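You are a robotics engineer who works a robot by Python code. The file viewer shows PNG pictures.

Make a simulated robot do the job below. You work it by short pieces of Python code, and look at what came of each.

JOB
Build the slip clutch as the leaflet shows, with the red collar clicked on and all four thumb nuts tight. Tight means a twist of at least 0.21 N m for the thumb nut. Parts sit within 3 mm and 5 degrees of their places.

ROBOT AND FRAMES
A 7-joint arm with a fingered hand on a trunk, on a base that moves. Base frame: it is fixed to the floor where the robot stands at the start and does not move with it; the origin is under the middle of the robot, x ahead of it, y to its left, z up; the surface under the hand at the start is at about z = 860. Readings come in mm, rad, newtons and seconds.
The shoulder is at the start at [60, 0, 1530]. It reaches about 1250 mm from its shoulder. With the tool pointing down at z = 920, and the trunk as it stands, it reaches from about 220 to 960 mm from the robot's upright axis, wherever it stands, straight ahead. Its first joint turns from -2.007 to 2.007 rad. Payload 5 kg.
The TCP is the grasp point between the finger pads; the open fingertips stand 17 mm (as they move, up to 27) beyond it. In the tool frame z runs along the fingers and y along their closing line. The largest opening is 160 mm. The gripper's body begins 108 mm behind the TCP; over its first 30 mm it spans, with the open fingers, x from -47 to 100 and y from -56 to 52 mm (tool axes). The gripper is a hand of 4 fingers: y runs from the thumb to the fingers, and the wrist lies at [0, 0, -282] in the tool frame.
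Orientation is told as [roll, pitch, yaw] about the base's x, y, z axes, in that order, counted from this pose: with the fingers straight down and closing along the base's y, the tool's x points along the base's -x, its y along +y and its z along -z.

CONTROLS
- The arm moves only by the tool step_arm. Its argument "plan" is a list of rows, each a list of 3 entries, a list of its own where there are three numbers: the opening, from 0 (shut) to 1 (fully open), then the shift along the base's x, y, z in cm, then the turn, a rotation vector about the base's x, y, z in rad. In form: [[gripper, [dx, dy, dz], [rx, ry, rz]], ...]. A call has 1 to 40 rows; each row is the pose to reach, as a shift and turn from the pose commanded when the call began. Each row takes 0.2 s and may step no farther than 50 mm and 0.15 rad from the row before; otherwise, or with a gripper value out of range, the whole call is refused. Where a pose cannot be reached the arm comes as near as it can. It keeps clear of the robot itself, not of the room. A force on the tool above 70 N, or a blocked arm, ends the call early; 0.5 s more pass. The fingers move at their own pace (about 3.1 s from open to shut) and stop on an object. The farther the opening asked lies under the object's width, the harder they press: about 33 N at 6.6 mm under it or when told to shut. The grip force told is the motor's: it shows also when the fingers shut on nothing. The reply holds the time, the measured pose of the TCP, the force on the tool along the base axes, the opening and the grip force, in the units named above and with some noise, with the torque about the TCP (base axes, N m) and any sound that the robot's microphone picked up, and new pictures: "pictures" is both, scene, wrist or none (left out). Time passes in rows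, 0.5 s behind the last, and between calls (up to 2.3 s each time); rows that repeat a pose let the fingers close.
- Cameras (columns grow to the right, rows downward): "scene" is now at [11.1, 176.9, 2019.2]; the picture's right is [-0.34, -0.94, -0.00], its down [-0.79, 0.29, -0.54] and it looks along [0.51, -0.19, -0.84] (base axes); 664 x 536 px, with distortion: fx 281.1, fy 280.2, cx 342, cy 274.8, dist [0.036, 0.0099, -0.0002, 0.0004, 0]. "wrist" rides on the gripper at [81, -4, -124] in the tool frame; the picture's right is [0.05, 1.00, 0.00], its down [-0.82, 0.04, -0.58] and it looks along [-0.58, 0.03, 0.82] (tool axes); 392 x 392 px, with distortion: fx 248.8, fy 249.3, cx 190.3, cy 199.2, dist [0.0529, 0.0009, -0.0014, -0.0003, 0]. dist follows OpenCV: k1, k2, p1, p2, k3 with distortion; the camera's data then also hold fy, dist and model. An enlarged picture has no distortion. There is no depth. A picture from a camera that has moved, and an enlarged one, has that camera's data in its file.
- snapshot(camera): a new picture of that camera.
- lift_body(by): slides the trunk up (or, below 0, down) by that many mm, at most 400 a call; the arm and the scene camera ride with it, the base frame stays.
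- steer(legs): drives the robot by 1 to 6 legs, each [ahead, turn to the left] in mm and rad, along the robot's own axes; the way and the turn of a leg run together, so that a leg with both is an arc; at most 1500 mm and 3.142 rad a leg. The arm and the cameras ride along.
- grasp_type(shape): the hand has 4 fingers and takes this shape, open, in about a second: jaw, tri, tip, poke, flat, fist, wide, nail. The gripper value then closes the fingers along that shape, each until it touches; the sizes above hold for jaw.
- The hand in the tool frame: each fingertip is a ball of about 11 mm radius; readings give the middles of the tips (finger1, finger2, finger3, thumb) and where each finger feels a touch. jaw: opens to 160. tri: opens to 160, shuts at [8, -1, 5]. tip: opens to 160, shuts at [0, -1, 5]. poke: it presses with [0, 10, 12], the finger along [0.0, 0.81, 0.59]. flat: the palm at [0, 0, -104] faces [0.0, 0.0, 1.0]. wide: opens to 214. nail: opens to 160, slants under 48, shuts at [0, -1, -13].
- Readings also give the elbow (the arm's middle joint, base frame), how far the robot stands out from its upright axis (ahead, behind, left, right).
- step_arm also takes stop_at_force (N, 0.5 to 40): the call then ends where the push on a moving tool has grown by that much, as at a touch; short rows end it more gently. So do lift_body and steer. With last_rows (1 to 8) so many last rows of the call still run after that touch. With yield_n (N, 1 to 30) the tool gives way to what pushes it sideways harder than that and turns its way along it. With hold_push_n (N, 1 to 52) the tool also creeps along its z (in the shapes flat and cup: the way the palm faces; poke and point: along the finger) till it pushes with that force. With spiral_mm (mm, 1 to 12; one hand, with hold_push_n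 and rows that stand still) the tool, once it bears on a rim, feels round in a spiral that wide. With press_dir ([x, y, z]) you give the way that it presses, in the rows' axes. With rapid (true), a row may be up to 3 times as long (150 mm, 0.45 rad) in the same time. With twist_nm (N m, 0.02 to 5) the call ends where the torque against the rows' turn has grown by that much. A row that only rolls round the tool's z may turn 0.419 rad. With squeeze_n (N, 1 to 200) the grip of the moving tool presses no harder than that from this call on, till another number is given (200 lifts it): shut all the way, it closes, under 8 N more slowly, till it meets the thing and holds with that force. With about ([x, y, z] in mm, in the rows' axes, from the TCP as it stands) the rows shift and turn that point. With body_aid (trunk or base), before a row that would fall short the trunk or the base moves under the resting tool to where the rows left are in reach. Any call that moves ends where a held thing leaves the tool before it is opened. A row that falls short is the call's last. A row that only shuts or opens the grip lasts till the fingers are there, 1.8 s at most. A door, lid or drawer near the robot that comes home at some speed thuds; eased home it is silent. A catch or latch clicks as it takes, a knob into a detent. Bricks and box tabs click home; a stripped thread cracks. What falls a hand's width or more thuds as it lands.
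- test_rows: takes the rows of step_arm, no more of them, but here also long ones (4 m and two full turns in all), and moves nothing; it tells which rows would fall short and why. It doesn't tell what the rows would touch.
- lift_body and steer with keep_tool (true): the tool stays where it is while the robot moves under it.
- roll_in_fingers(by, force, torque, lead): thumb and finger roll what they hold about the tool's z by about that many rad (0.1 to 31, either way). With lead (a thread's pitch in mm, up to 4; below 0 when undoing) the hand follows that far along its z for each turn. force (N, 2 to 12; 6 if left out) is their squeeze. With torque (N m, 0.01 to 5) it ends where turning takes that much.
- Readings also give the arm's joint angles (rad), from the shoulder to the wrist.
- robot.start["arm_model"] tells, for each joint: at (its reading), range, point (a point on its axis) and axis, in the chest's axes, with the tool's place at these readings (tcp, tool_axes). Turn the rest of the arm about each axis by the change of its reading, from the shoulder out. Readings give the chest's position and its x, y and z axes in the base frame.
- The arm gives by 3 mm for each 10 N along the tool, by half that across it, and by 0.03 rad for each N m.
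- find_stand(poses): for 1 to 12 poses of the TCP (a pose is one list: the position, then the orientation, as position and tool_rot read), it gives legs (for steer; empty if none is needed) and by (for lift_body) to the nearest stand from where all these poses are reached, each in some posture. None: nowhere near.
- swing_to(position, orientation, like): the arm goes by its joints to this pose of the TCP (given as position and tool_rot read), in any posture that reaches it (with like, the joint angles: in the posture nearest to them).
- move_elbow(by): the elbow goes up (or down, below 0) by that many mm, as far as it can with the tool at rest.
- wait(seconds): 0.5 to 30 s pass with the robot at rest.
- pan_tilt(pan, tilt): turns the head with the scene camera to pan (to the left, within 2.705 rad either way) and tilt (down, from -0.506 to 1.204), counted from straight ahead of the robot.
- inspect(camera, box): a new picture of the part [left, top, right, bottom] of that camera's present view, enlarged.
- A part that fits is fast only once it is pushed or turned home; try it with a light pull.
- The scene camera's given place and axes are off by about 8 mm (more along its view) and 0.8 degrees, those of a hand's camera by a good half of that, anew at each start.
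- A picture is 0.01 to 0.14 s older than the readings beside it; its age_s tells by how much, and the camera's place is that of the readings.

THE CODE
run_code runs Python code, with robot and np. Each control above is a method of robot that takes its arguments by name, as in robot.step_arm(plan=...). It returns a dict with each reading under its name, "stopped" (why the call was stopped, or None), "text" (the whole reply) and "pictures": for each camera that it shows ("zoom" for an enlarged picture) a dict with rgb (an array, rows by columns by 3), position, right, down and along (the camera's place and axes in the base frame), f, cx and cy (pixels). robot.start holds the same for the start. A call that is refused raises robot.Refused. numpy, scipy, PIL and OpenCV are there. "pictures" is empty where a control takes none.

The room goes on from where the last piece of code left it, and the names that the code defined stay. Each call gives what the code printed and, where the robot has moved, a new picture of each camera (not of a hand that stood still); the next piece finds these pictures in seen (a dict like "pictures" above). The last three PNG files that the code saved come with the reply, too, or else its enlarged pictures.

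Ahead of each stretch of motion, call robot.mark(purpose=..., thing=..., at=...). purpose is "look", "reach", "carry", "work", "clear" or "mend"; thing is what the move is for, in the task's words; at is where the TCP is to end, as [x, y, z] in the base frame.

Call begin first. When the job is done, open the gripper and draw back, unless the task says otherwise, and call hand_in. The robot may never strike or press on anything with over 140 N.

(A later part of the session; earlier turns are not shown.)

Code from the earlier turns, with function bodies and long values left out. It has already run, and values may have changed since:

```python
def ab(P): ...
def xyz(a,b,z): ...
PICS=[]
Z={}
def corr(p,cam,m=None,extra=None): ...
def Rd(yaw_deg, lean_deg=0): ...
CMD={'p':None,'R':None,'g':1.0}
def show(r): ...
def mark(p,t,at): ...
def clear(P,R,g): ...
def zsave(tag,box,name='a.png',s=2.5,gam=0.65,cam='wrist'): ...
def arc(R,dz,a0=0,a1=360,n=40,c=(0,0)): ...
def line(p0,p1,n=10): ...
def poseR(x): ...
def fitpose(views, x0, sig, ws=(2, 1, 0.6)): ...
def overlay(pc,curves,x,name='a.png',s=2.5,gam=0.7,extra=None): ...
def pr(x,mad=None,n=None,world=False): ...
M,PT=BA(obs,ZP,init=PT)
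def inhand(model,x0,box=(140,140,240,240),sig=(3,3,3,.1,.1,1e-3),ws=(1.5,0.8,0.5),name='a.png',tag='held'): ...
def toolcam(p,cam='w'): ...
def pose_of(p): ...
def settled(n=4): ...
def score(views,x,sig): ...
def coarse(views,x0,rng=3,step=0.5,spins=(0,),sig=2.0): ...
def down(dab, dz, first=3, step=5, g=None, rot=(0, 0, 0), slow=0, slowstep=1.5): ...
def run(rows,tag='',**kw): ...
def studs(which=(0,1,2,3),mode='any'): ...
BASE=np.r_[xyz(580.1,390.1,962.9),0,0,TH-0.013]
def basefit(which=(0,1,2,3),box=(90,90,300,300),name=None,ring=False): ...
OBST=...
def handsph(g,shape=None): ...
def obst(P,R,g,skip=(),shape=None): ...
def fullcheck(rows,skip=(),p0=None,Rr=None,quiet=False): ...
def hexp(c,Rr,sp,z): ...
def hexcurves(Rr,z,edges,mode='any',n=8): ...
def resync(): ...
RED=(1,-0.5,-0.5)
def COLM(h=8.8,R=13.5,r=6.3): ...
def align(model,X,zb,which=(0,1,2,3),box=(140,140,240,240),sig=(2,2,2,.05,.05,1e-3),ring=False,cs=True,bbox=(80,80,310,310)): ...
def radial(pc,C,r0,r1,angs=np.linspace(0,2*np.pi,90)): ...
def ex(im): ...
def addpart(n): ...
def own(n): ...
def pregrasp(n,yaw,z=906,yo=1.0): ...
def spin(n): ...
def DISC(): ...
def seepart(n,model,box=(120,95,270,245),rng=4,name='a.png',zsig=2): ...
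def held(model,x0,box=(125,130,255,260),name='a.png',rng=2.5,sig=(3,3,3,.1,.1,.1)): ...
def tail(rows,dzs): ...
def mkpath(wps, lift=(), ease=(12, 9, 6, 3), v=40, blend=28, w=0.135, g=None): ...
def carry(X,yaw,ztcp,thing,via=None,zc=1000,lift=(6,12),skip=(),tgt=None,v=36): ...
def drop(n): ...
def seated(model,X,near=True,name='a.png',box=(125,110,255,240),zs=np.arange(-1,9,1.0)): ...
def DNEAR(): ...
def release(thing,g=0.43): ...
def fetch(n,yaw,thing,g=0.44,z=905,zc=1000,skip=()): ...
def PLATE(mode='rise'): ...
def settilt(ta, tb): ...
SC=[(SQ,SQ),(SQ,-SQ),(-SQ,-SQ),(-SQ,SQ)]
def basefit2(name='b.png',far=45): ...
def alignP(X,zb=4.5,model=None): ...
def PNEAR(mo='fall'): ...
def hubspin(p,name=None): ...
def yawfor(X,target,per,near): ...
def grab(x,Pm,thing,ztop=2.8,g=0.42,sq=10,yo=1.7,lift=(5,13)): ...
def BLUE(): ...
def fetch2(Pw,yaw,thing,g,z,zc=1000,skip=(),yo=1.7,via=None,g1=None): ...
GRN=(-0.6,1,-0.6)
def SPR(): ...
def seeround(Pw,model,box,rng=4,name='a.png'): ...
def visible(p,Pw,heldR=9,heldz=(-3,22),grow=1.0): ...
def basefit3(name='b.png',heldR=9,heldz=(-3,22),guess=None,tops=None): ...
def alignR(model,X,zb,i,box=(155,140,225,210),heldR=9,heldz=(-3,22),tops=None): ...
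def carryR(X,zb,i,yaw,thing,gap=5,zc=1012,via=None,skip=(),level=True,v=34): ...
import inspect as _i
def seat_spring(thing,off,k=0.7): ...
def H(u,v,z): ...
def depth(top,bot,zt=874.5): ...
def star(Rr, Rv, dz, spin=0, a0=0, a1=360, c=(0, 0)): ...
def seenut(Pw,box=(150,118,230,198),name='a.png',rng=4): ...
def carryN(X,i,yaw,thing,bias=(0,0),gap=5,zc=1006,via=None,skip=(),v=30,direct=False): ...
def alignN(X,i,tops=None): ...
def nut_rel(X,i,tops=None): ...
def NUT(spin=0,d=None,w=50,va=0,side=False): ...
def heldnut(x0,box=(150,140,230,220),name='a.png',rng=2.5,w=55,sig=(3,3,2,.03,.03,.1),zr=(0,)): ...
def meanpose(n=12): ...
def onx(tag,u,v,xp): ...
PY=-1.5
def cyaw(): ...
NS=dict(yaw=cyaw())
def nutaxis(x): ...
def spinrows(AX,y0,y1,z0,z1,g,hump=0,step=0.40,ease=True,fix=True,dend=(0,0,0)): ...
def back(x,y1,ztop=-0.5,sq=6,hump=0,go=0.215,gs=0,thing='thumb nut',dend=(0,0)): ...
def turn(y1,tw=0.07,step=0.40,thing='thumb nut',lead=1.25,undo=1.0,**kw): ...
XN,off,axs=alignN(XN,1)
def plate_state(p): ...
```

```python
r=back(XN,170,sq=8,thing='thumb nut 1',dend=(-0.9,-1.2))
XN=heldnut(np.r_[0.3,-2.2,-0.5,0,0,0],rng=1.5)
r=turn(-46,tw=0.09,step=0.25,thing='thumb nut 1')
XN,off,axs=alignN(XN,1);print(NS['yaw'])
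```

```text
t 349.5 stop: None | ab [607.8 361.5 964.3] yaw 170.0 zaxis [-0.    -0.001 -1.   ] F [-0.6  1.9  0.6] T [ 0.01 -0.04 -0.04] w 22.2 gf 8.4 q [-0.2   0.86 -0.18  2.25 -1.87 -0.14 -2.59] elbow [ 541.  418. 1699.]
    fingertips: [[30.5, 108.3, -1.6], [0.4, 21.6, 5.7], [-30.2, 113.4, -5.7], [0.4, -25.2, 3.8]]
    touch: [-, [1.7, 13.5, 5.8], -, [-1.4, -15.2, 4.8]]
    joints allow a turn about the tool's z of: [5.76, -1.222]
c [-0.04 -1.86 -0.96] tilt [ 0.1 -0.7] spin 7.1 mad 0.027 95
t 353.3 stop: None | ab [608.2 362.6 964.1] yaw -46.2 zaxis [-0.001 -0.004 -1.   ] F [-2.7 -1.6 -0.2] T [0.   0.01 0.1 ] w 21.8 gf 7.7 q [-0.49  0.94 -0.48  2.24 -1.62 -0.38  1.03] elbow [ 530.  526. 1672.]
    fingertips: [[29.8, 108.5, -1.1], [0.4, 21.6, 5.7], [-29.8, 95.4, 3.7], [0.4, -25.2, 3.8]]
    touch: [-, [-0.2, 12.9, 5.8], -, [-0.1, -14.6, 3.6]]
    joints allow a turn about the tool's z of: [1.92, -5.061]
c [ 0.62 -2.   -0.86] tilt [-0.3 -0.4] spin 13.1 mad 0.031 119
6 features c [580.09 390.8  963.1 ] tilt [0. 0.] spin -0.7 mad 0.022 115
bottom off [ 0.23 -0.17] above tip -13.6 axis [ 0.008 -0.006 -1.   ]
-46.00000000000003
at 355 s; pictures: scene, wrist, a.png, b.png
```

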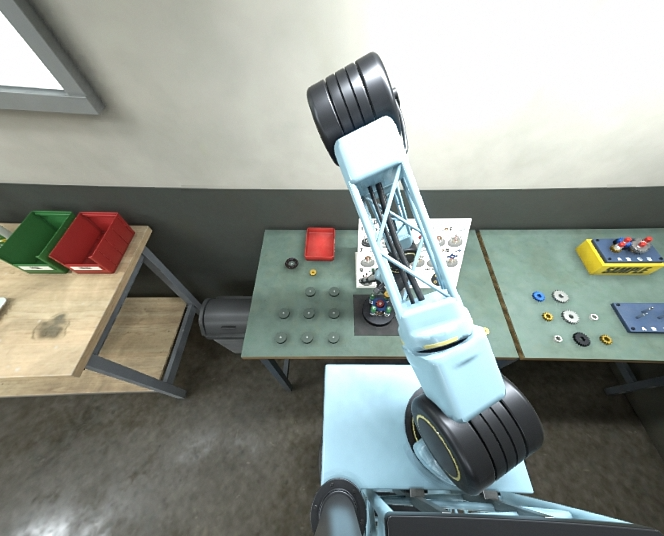

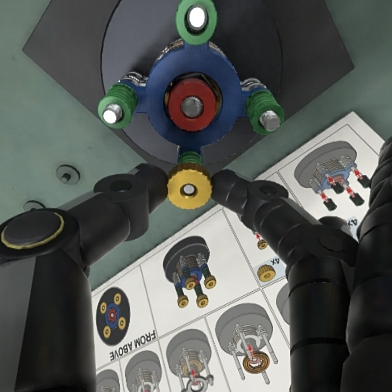

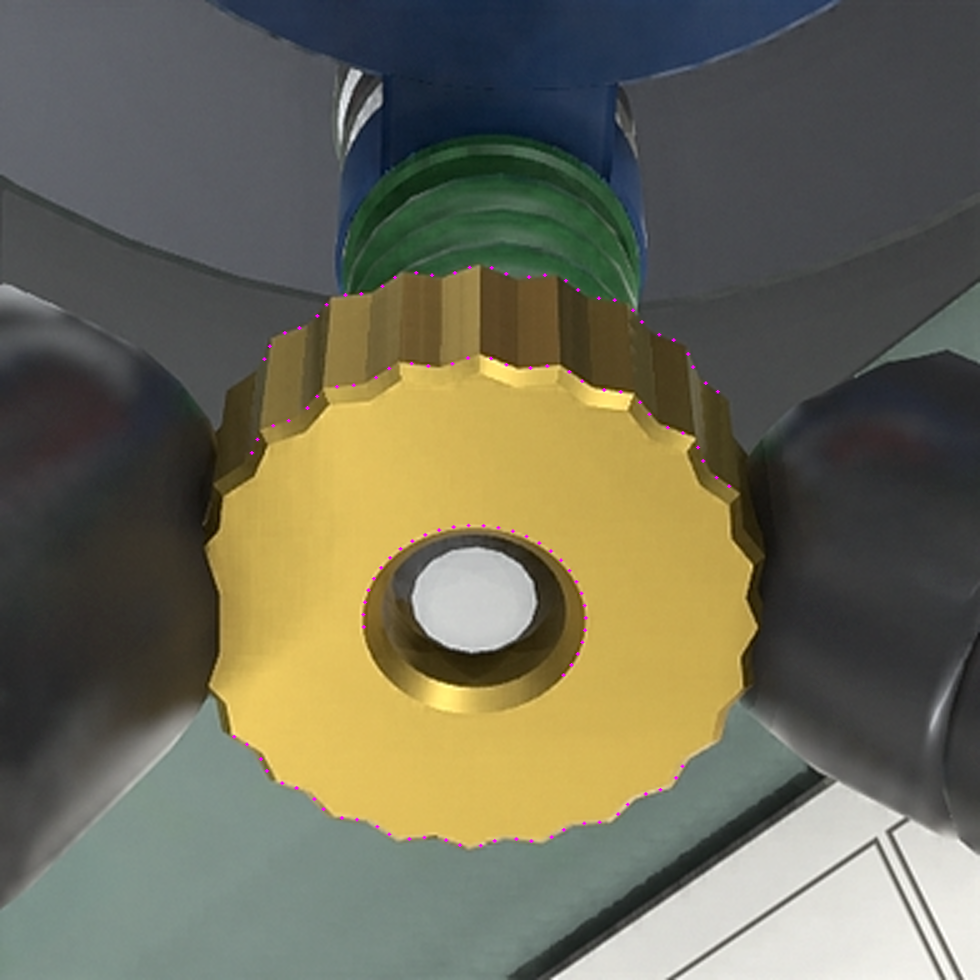

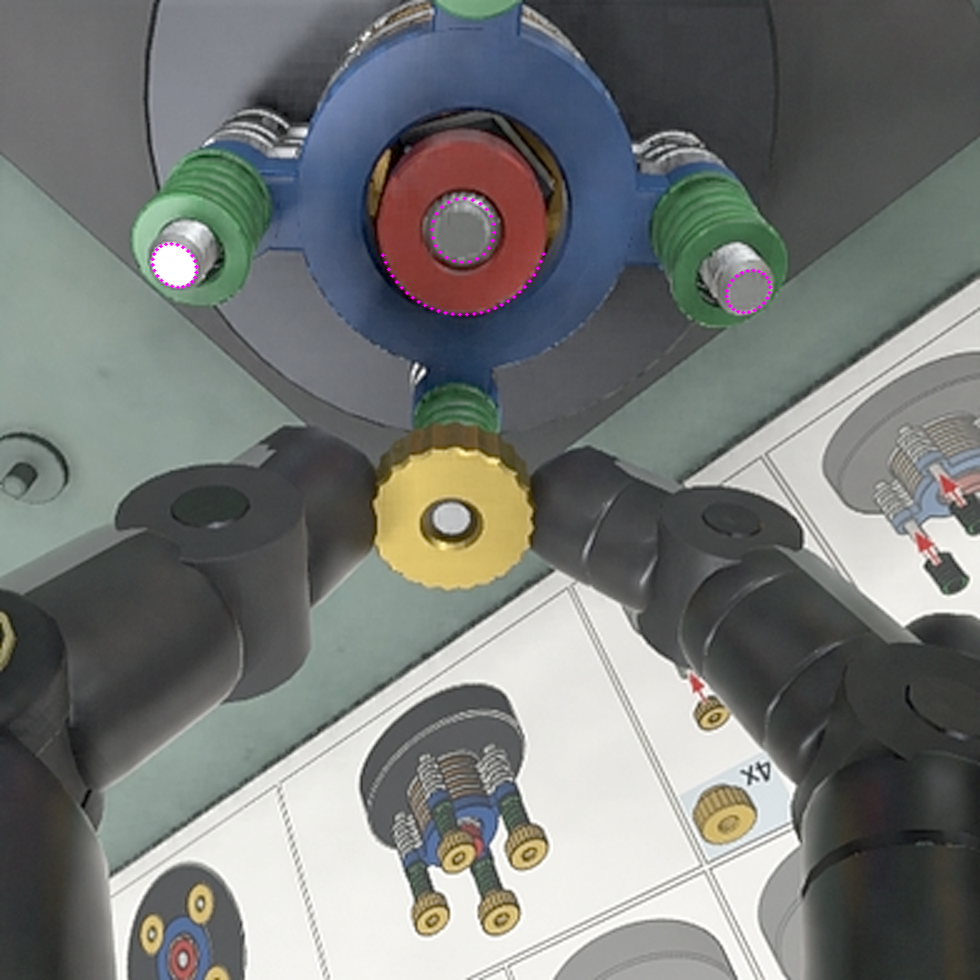

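```python
zsave('sc',(352,280,407,335),'c.png',gam=.7,cam='scene',s=1.6)
zsave('pl2',(90,0,300,210),'a.png',gam=.6)
print(plate_state(Z['pl2']))
```

```text
([array([ 1.24, -0.48,  0.  ]), array([ 0.5 , -1.87,  0.  ]), array([ 0.53, -0.79,  6.5 ])], array([-0.04,  1.01,  3.49]), array([1.33, 1.52]))
at 355 s; pictures: c.png, a.png
```

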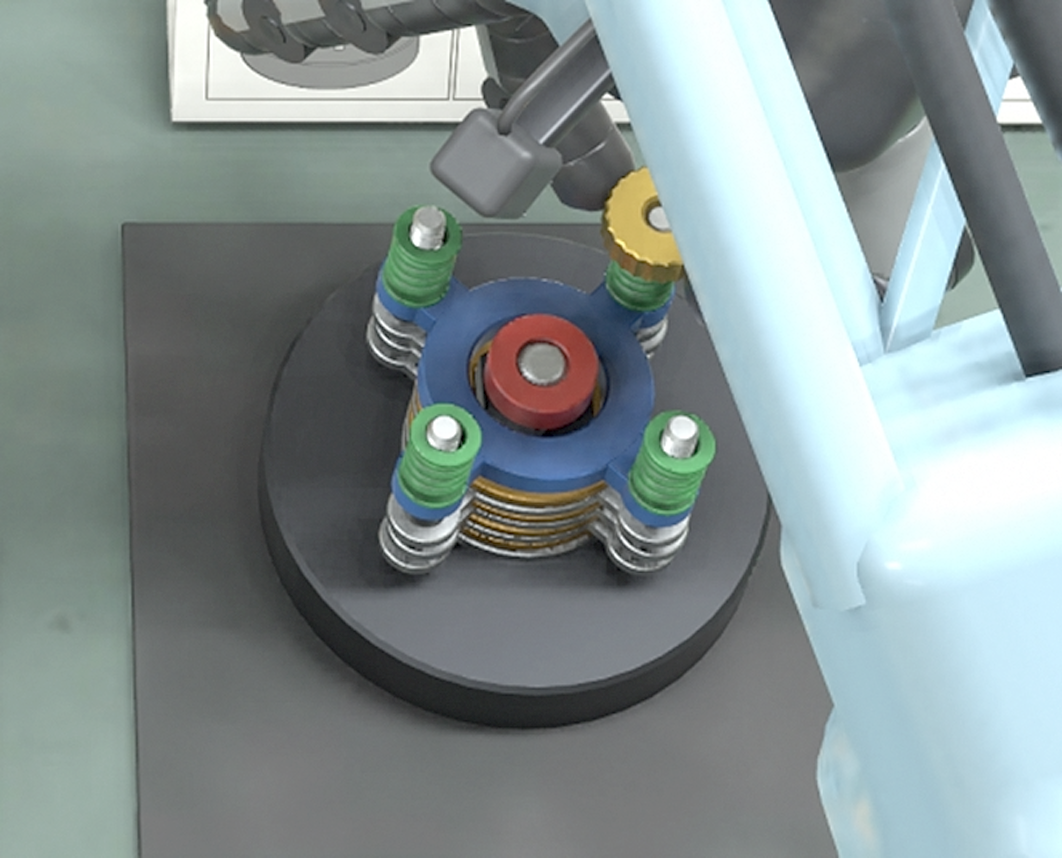

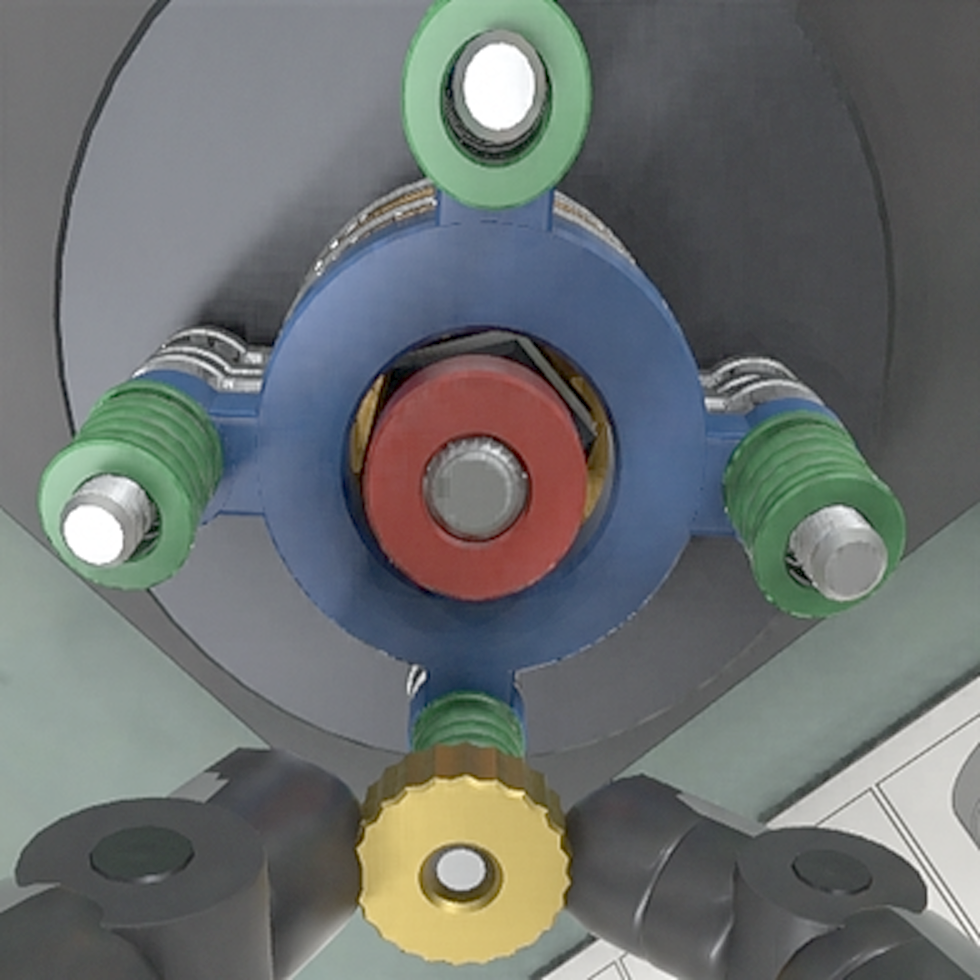

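```python
y0=NS['yaw'];z0=CMD['p'][2];AX=CMD['p']+Rd(y0)@[0,PY,0]
rows=spinrows(AX,y0,180,z0,z0+1.25*226/360,0,step=0.33,fix=False,dend=Rd(175)@np.r_[-0.9,-1.2,0])
mark('mend','thumb nut 1',CMD['p']+np.array(rows[-1][1])*10);r=run(rows,'nut1 ease',twist_nm=0.25);NS['yaw']=180
XN,off,axs=alignN(XN,1)
zsave('sc',(352,280,407,335),'c.png',gam=.7,cam='scene',s=1.6)
```

```text
t 358.6 stop: None | ab [607.8 363.3 963.8] yaw -179.7 zaxis [-0.002 -0.001 -1.   ] F [ 0.2  0.1 -0.9] T [-0.01  0.02 -0.08] w 21.9 gf 8.0 q [-0.18  0.86 -0.14  2.24 -1.98 -0.12 -2.67] elbow [ 542.  403. 1700.]
    fingertips: [[29.8, 108.5, -1.1], [0.4, 21.6, 5.7], [-29.8, 95.4, 3.7], [0.7, -23.7, 3.8]]
    touch: [-, [1.3, 12.8, 6.3], -, [-1.0, -13.8, 4.3]]
    joints allow a turn about the tool's z of: [5.934, -1.047]
c [ 0.4  -1.24 -0.63] tilt [ 0.1 -0.4] spin 4.0 mad 0.03 101
4 features c [581.92 391.5  962.7 ] tilt [ 0. -0.] spin -0.6 mad 0.045 70
bottom off [-0.26 -0.03] above tip -12.6 axis [-0.011  0.001 -1.   ]
at 359 s; pictures: scene, wrist, a.png, b.png, c.png
```

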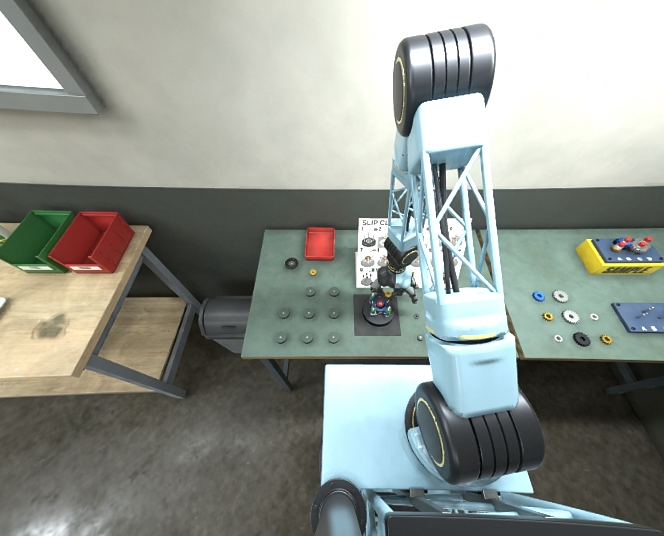

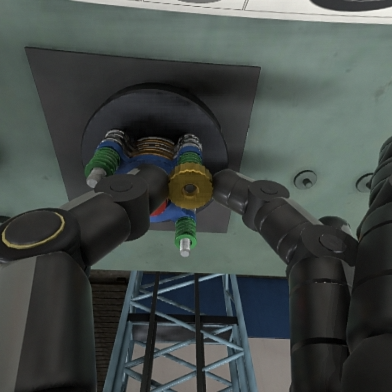

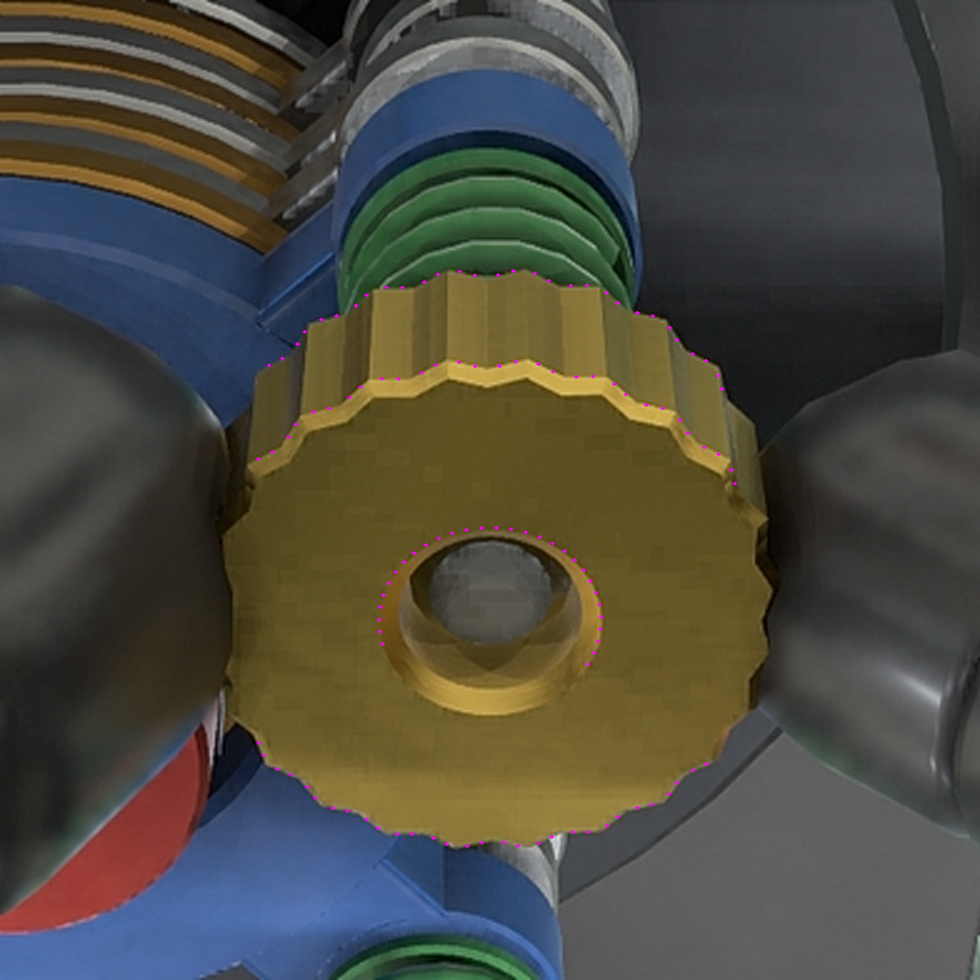

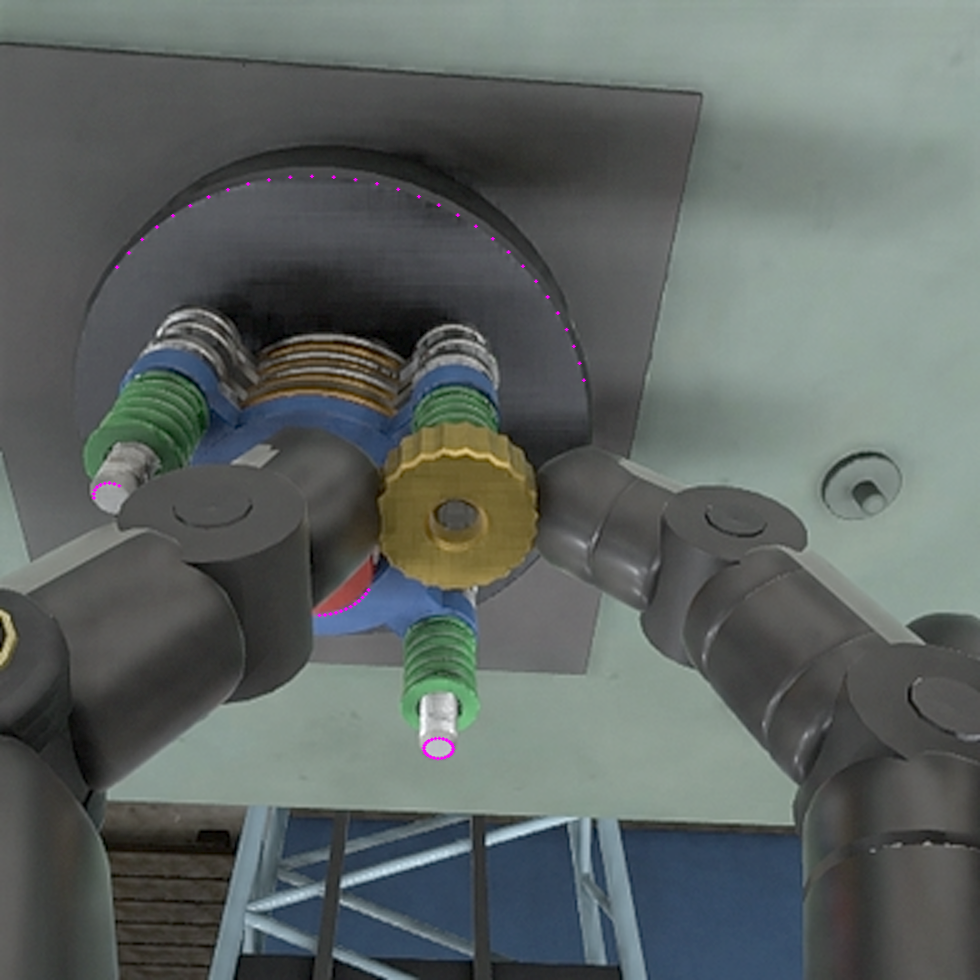

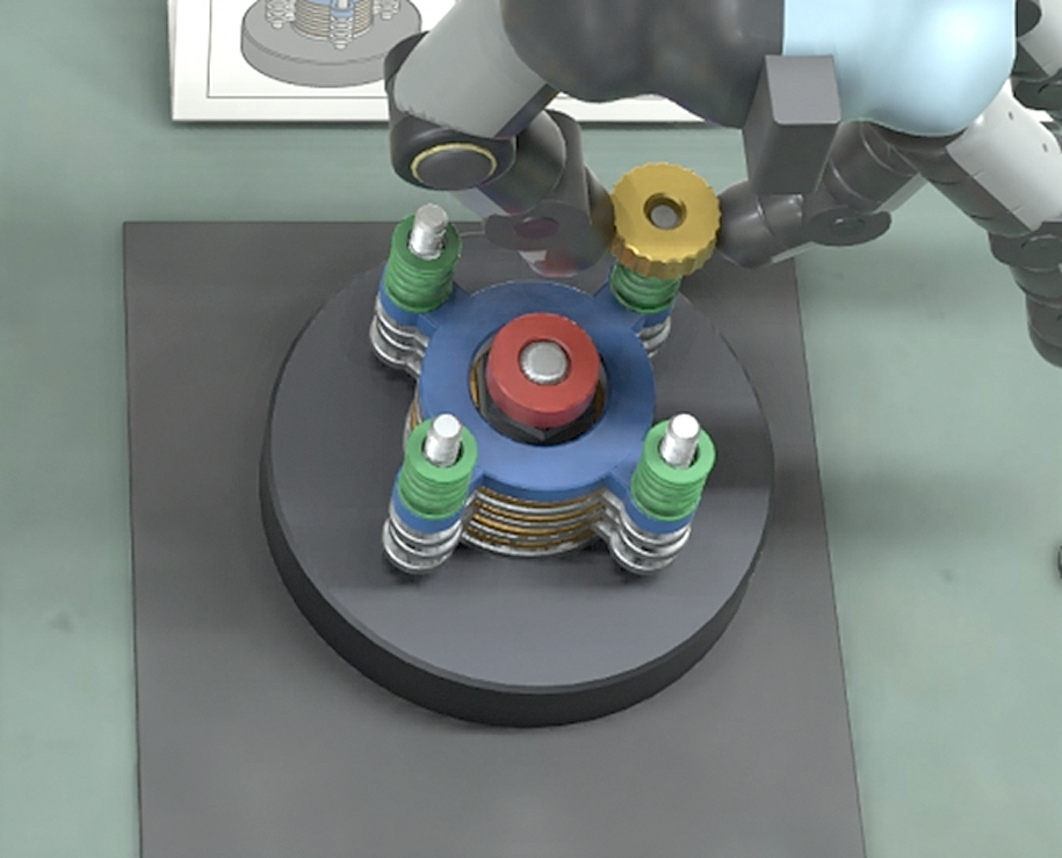

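```python
a,b,_,_=OBST['st1'];OBST['N1']=(a,b,14,965.2)
OBST['tray']=(880,620,52,900);OBST['tray2']=(880,660,45,900)
for yaw in (150,165,180,195):
    R=Rd(yaw);P=PT['nut3']+R@np.array([0,1.5,0]);P[2]=877.5
    print(yaw,obst(P,R,0.25,('nut3',)),np.round(clear(P,R,0.25)))
r=release('thumb nut 1',g=0.22)
r=fetch2(PT['nut3'],180,'thumb nut 2',0.28,903,zc=1000,skip=('nut3','stack','base','st1','spr1','N1','hubin','shaft'),via=[(xyz(620,470,1003),Rd(180),0.28),(xyz(690,630,975),Rd(180),0.28)])
x,Pm=seenut(PT['nut3'])
```

```text
150 (-7.676062950187897, 'pkD4') [ 57. 172.   1.]
165 (4.070450172789705, 'pkD4') [ 65. 164.   1.]
180 (29.732160063112396, 'pkD4') [ 57. 163.   1.]
195 (7.68440670640193, 'tray') [ 69. 166.   1.]
t 360.1 stop: None | ab [608.4 362.5 965. ] yaw 179.9 zaxis [-0.003  0.    -1.   ] F [ 0.1 -0.7  0.9] T [-0.02 -0.03  0.02] w 33.4 gf 0.1 q [-0.18  0.86 -0.14  2.25 -1.98 -0.12 -2.67] elbow [ 543.  406. 1703.]
    mean force: [0.02, 0.29, -0.36]
    fingertips: [[29.7, 119.1, -9.9], [-0.4, 27.9, 6.5], [-30.0, 122.9, -12.4], [0.0, -30.3, 5.6]]
    joints allow a turn about the tool's z of: [5.934, -1.047]
rows 17 nearest part 11 st0 (row 0) leaflet/wall/table [ 34. 163.  26.]
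every row is in reach
t 363.8 stop: None | ab [766.3 658.9 904. ] yaw 179.9 zaxis [-0.003  0.    -1.   ] F [-0.3  0.1  0.7] T [-0.02  0.02 -0.02] w 42.7 gf 0.1 q [-0.83  1.2  -0.5   1.6  -2.21 -0.6  -1.79] elbow [ 487.  682. 1553.]
    fingertips: [[30.1, 124.3, -15.6], [0.2, 33.2, 6.9], [-30.0, 123.7, -15.3], [0.0, -35.1, 4.7]]
    joints allow a turn about the tool's z of: [4.887, -1.571]
cmd [767.6 658.3 903. ]
c [ 0.79 -3.11 28.49] tilt [-0.2  0.1] spin 5.9 mad 0.058 142
world [768.  661.1 875.8] tcp [767.3 657.9 904.2]
at 364 s; pictures: scene, wrist, a.png
```

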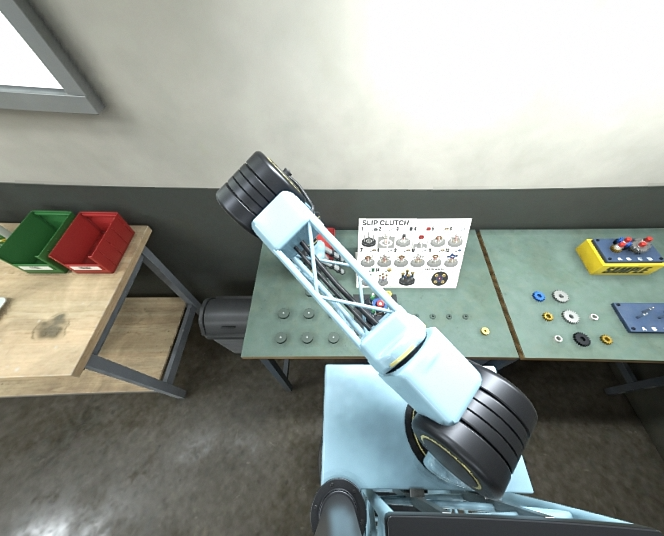

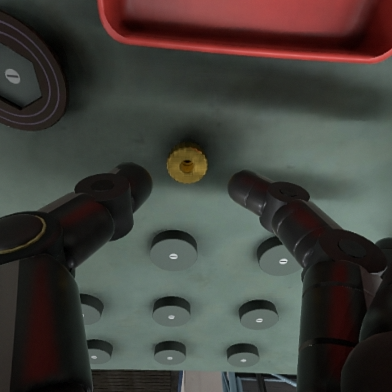

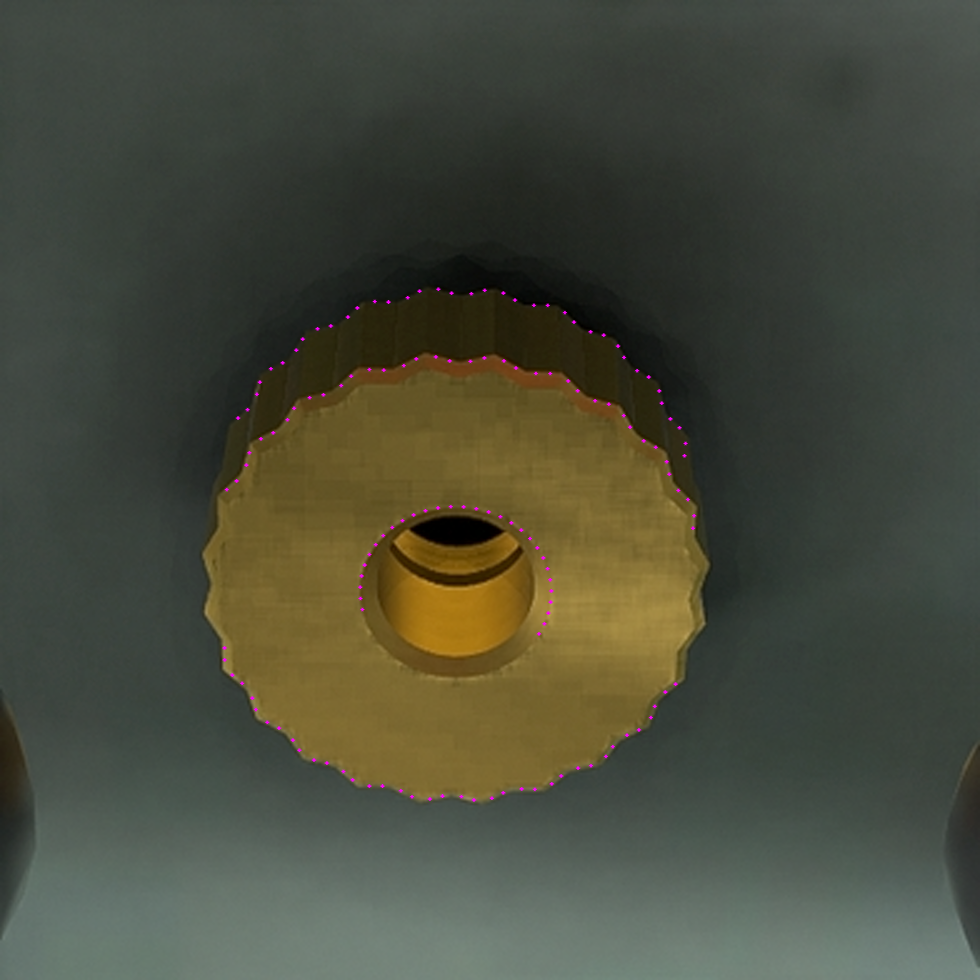

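```python
r=grab(x,Pm,'thumb nut 2',ztop=2.1,g=0.235,sq=6,yo=2.0,lift=(4,12))
XN=heldnut(np.r_[0.3,-2.2,2.6,0,0,0])
```

```text
to [767.9 659.3 877.1]
t 366.1 stop: None | ab [766.9 658.9 887.8] yaw 179.9 zaxis [-0.003  0.    -1.   ] F [-0.6  0.6 -0.6] T [0.   0.01 0.03] w 25.3 gf 5.9 q [-0.82  1.23 -0.49  1.58 -2.2  -0.59 -1.79] elbow [ 487.  684. 1539.]
    fingertips: [[30.0, 117.3, -7.7], [-0.3, 20.8, 6.0], [-29.6, 116.7, -7.9], [0.2, -25.2, 4.1]]
    touch: [-, [-1.1, 13.2, 6.2], -, [0.9, -15.5, 3.4]]
    joints allow a turn about the tool's z of: [4.887, -1.571]
c [-0.32 -1.97  2.73] tilt [ 0.3 -0.1] spin 8.1 mad 0.033 107
at 366 s; pictures: scene, wrist, a.png
```

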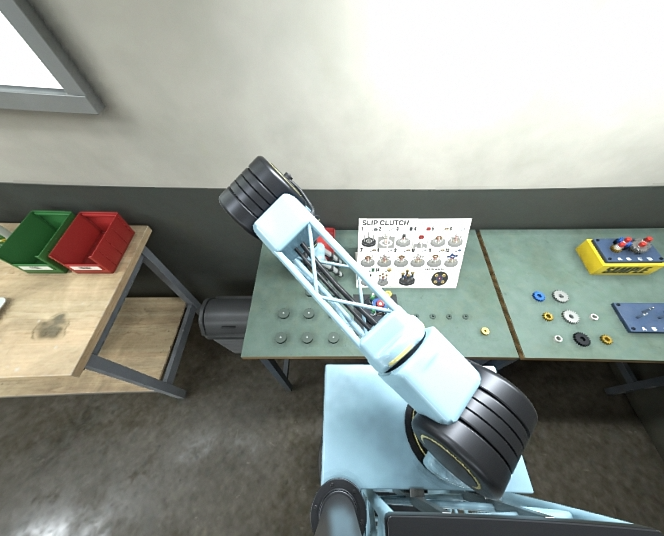

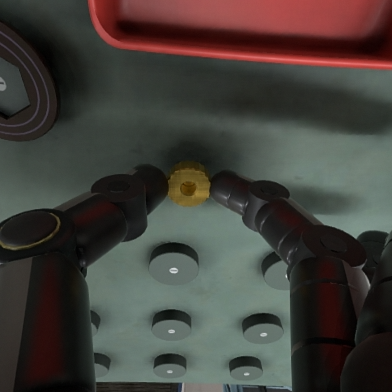

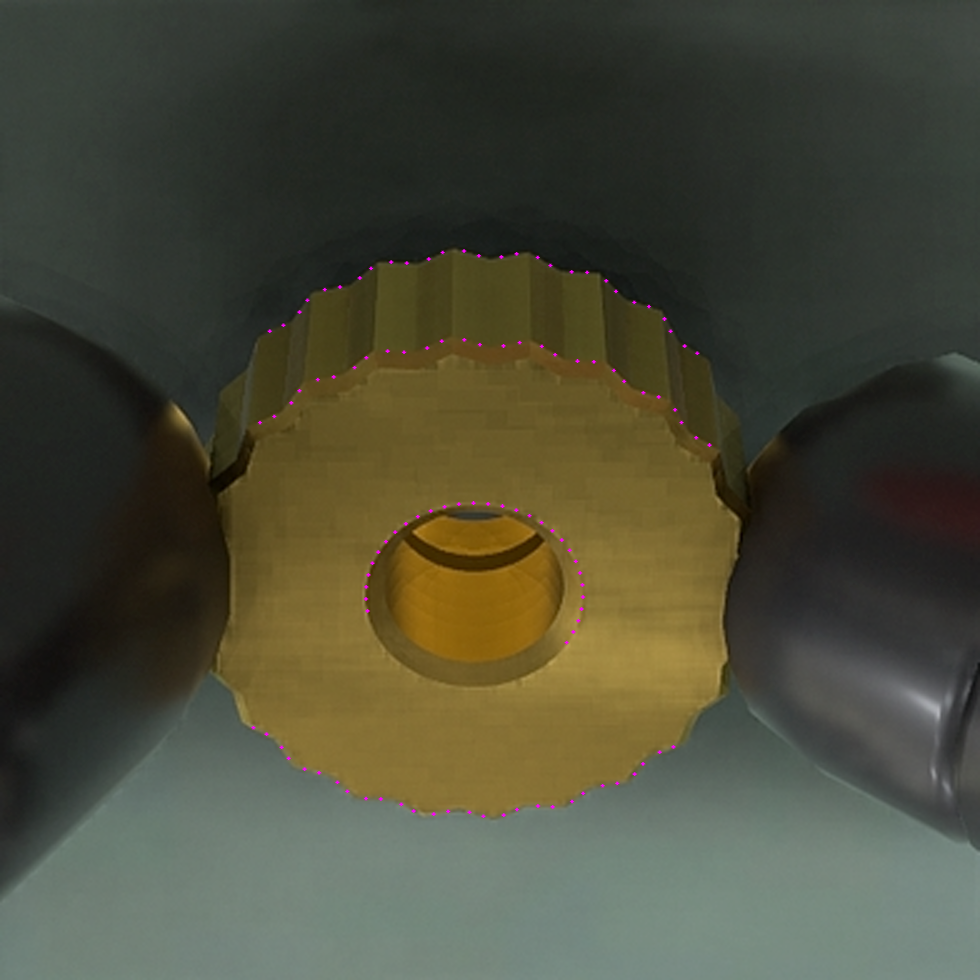

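```python
del OBST['nut3']
r=carryN(XN,3,186,'thumb nut 2',bias=(1.0,1.2),via=[(xyz(735,652,915),None,0),(xyz(650,600,985),Rd(183),0)],v=30)
XN,off,axs=alignN(XN,3,tops=(0,2,3))
```

```text
rows 18 nearest part 15 st3 (row 17) leaflet/wall/table [ 28. 171.  19.]
every row is in reach
t 370.1 stop: None | ab [552.5 417.7 986.6] yaw -173.9 zaxis [-0.    -0.008 -1.   ] F [ 0.1 -0.1 -1. ] T [-0.04  0.01  0.01] w 24.7 gf 6.4 q [-0.16  0.79  0.03  2.37 -2.09  0.03 -2.57] elbow [ 518.  401. 1729.]
    fingertips: [[29.8, 95.1, 4.0], [-0.3, 20.8, 6.0], [-29.0, 93.9, 4.0], [0.2, -25.2, 4.1]]
    touch: [-, [-1.1, 12.4, 5.7], -, [0.6, -14.4, 4.9]]
    joints allow a turn about the tool's z of: [6.109, -1.222]
cmd [554.1 418.1 985.6]
c [-0.34 -1.8   3.29] tilt [ 1.4 -0.1] spin 8.3 mad 0.029 101
5 features c [580.78 391.92 963.88] tilt [-0. -0.] spin -0.8 mad 0.036 114
bottom off [ 0.34 -1.41] above tip 5.3 axis [-0.006  0.019 -1.   ]
at 370 s; pictures: scene, wrist, a.png, b.png
```

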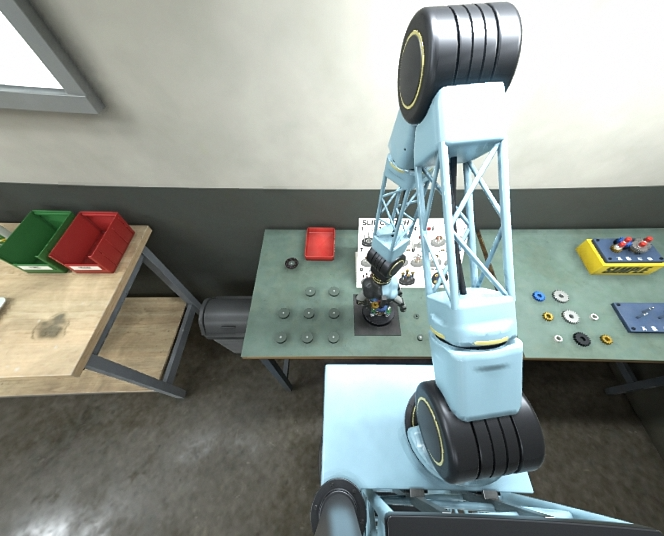

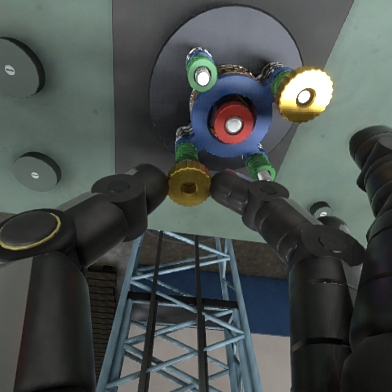

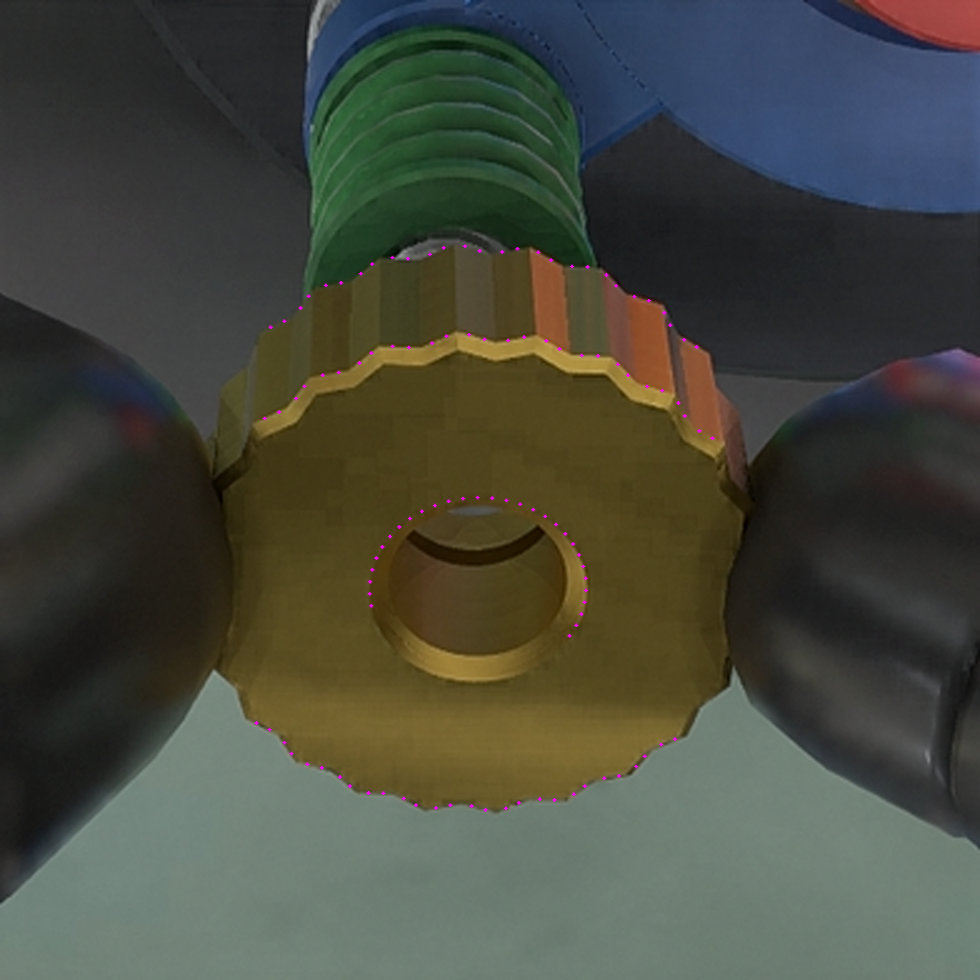

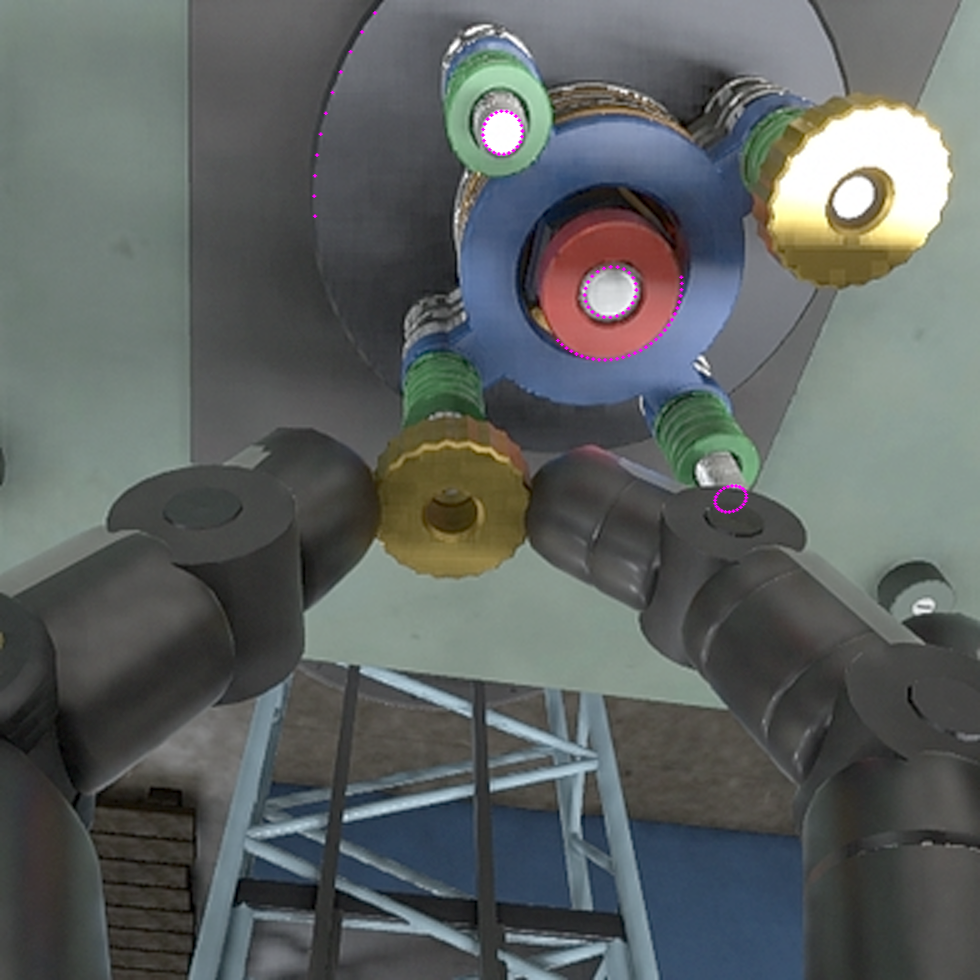

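```python
def nut_on(thing,off,k=0.9):
    p=ab(CMD['p']);d=(-k*off[0],-k*off[1])
    mark('carry',thing,xyz(p[0]+d[0],p[1]+d[1],p[2]-off[2]-8.2))
    return run(down(d,off[2]+11.5,first=1.2,step=2.0,slow=5.5,slowstep=1.0),thing+' on',stop_at_force=2.5)
r=nut_on('thumb nut 2',off)
XN,off,axs=alignN(XN,3,tops=(0,1))
```

```text
t 373.1 stop: stopped in row 12: the force on the tool changed by as much as was asked; the commanded pose now lies on the row's line, as far along as the tool got | ab [551.9 419.5 972.8] yaw -173.9 zaxis [-0.    -0.008 -1.   ] F [-1.4 -1.2  1.4] T [0.01 0.02 0.05] w 24.6 gf 5.9 q [-0.11  0.82  0.08  2.36 -2.1   0.08 -2.56] elbow [ 533.  390. 1715.]
    fingertips: [[29.8, 95.1, 4.0], [-0.3, 20.8, 6.0], [-29.0, 93.9, 4.0], [0.2, -25.2, 4.1]]
    touch: [-, [-1.2, 13.3, 5.9], -, [1.0, -14.7, 4.4]]
    joints allow a turn about the tool's z of: [6.283, -1.222]
    stopped in row 12: the force on the tool changed by as much as was asked; the commanded pose now lies on the row's line, as far along as the tool got
c [-0.63 -1.66  2.92] tilt [ 0.6 -0.5] spin 8.6 mad 0.03 104
5 features c [580.55 392.18 963.7 ] tilt [-0. -0.] spin -0.8 mad 0.032 125
bottom off [-0.51 -0.02] above tip -8.3 axis [-0.011  0.003 -1.   ]
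at 373 s; pictures: scene, wrist, a.png, b.png
```

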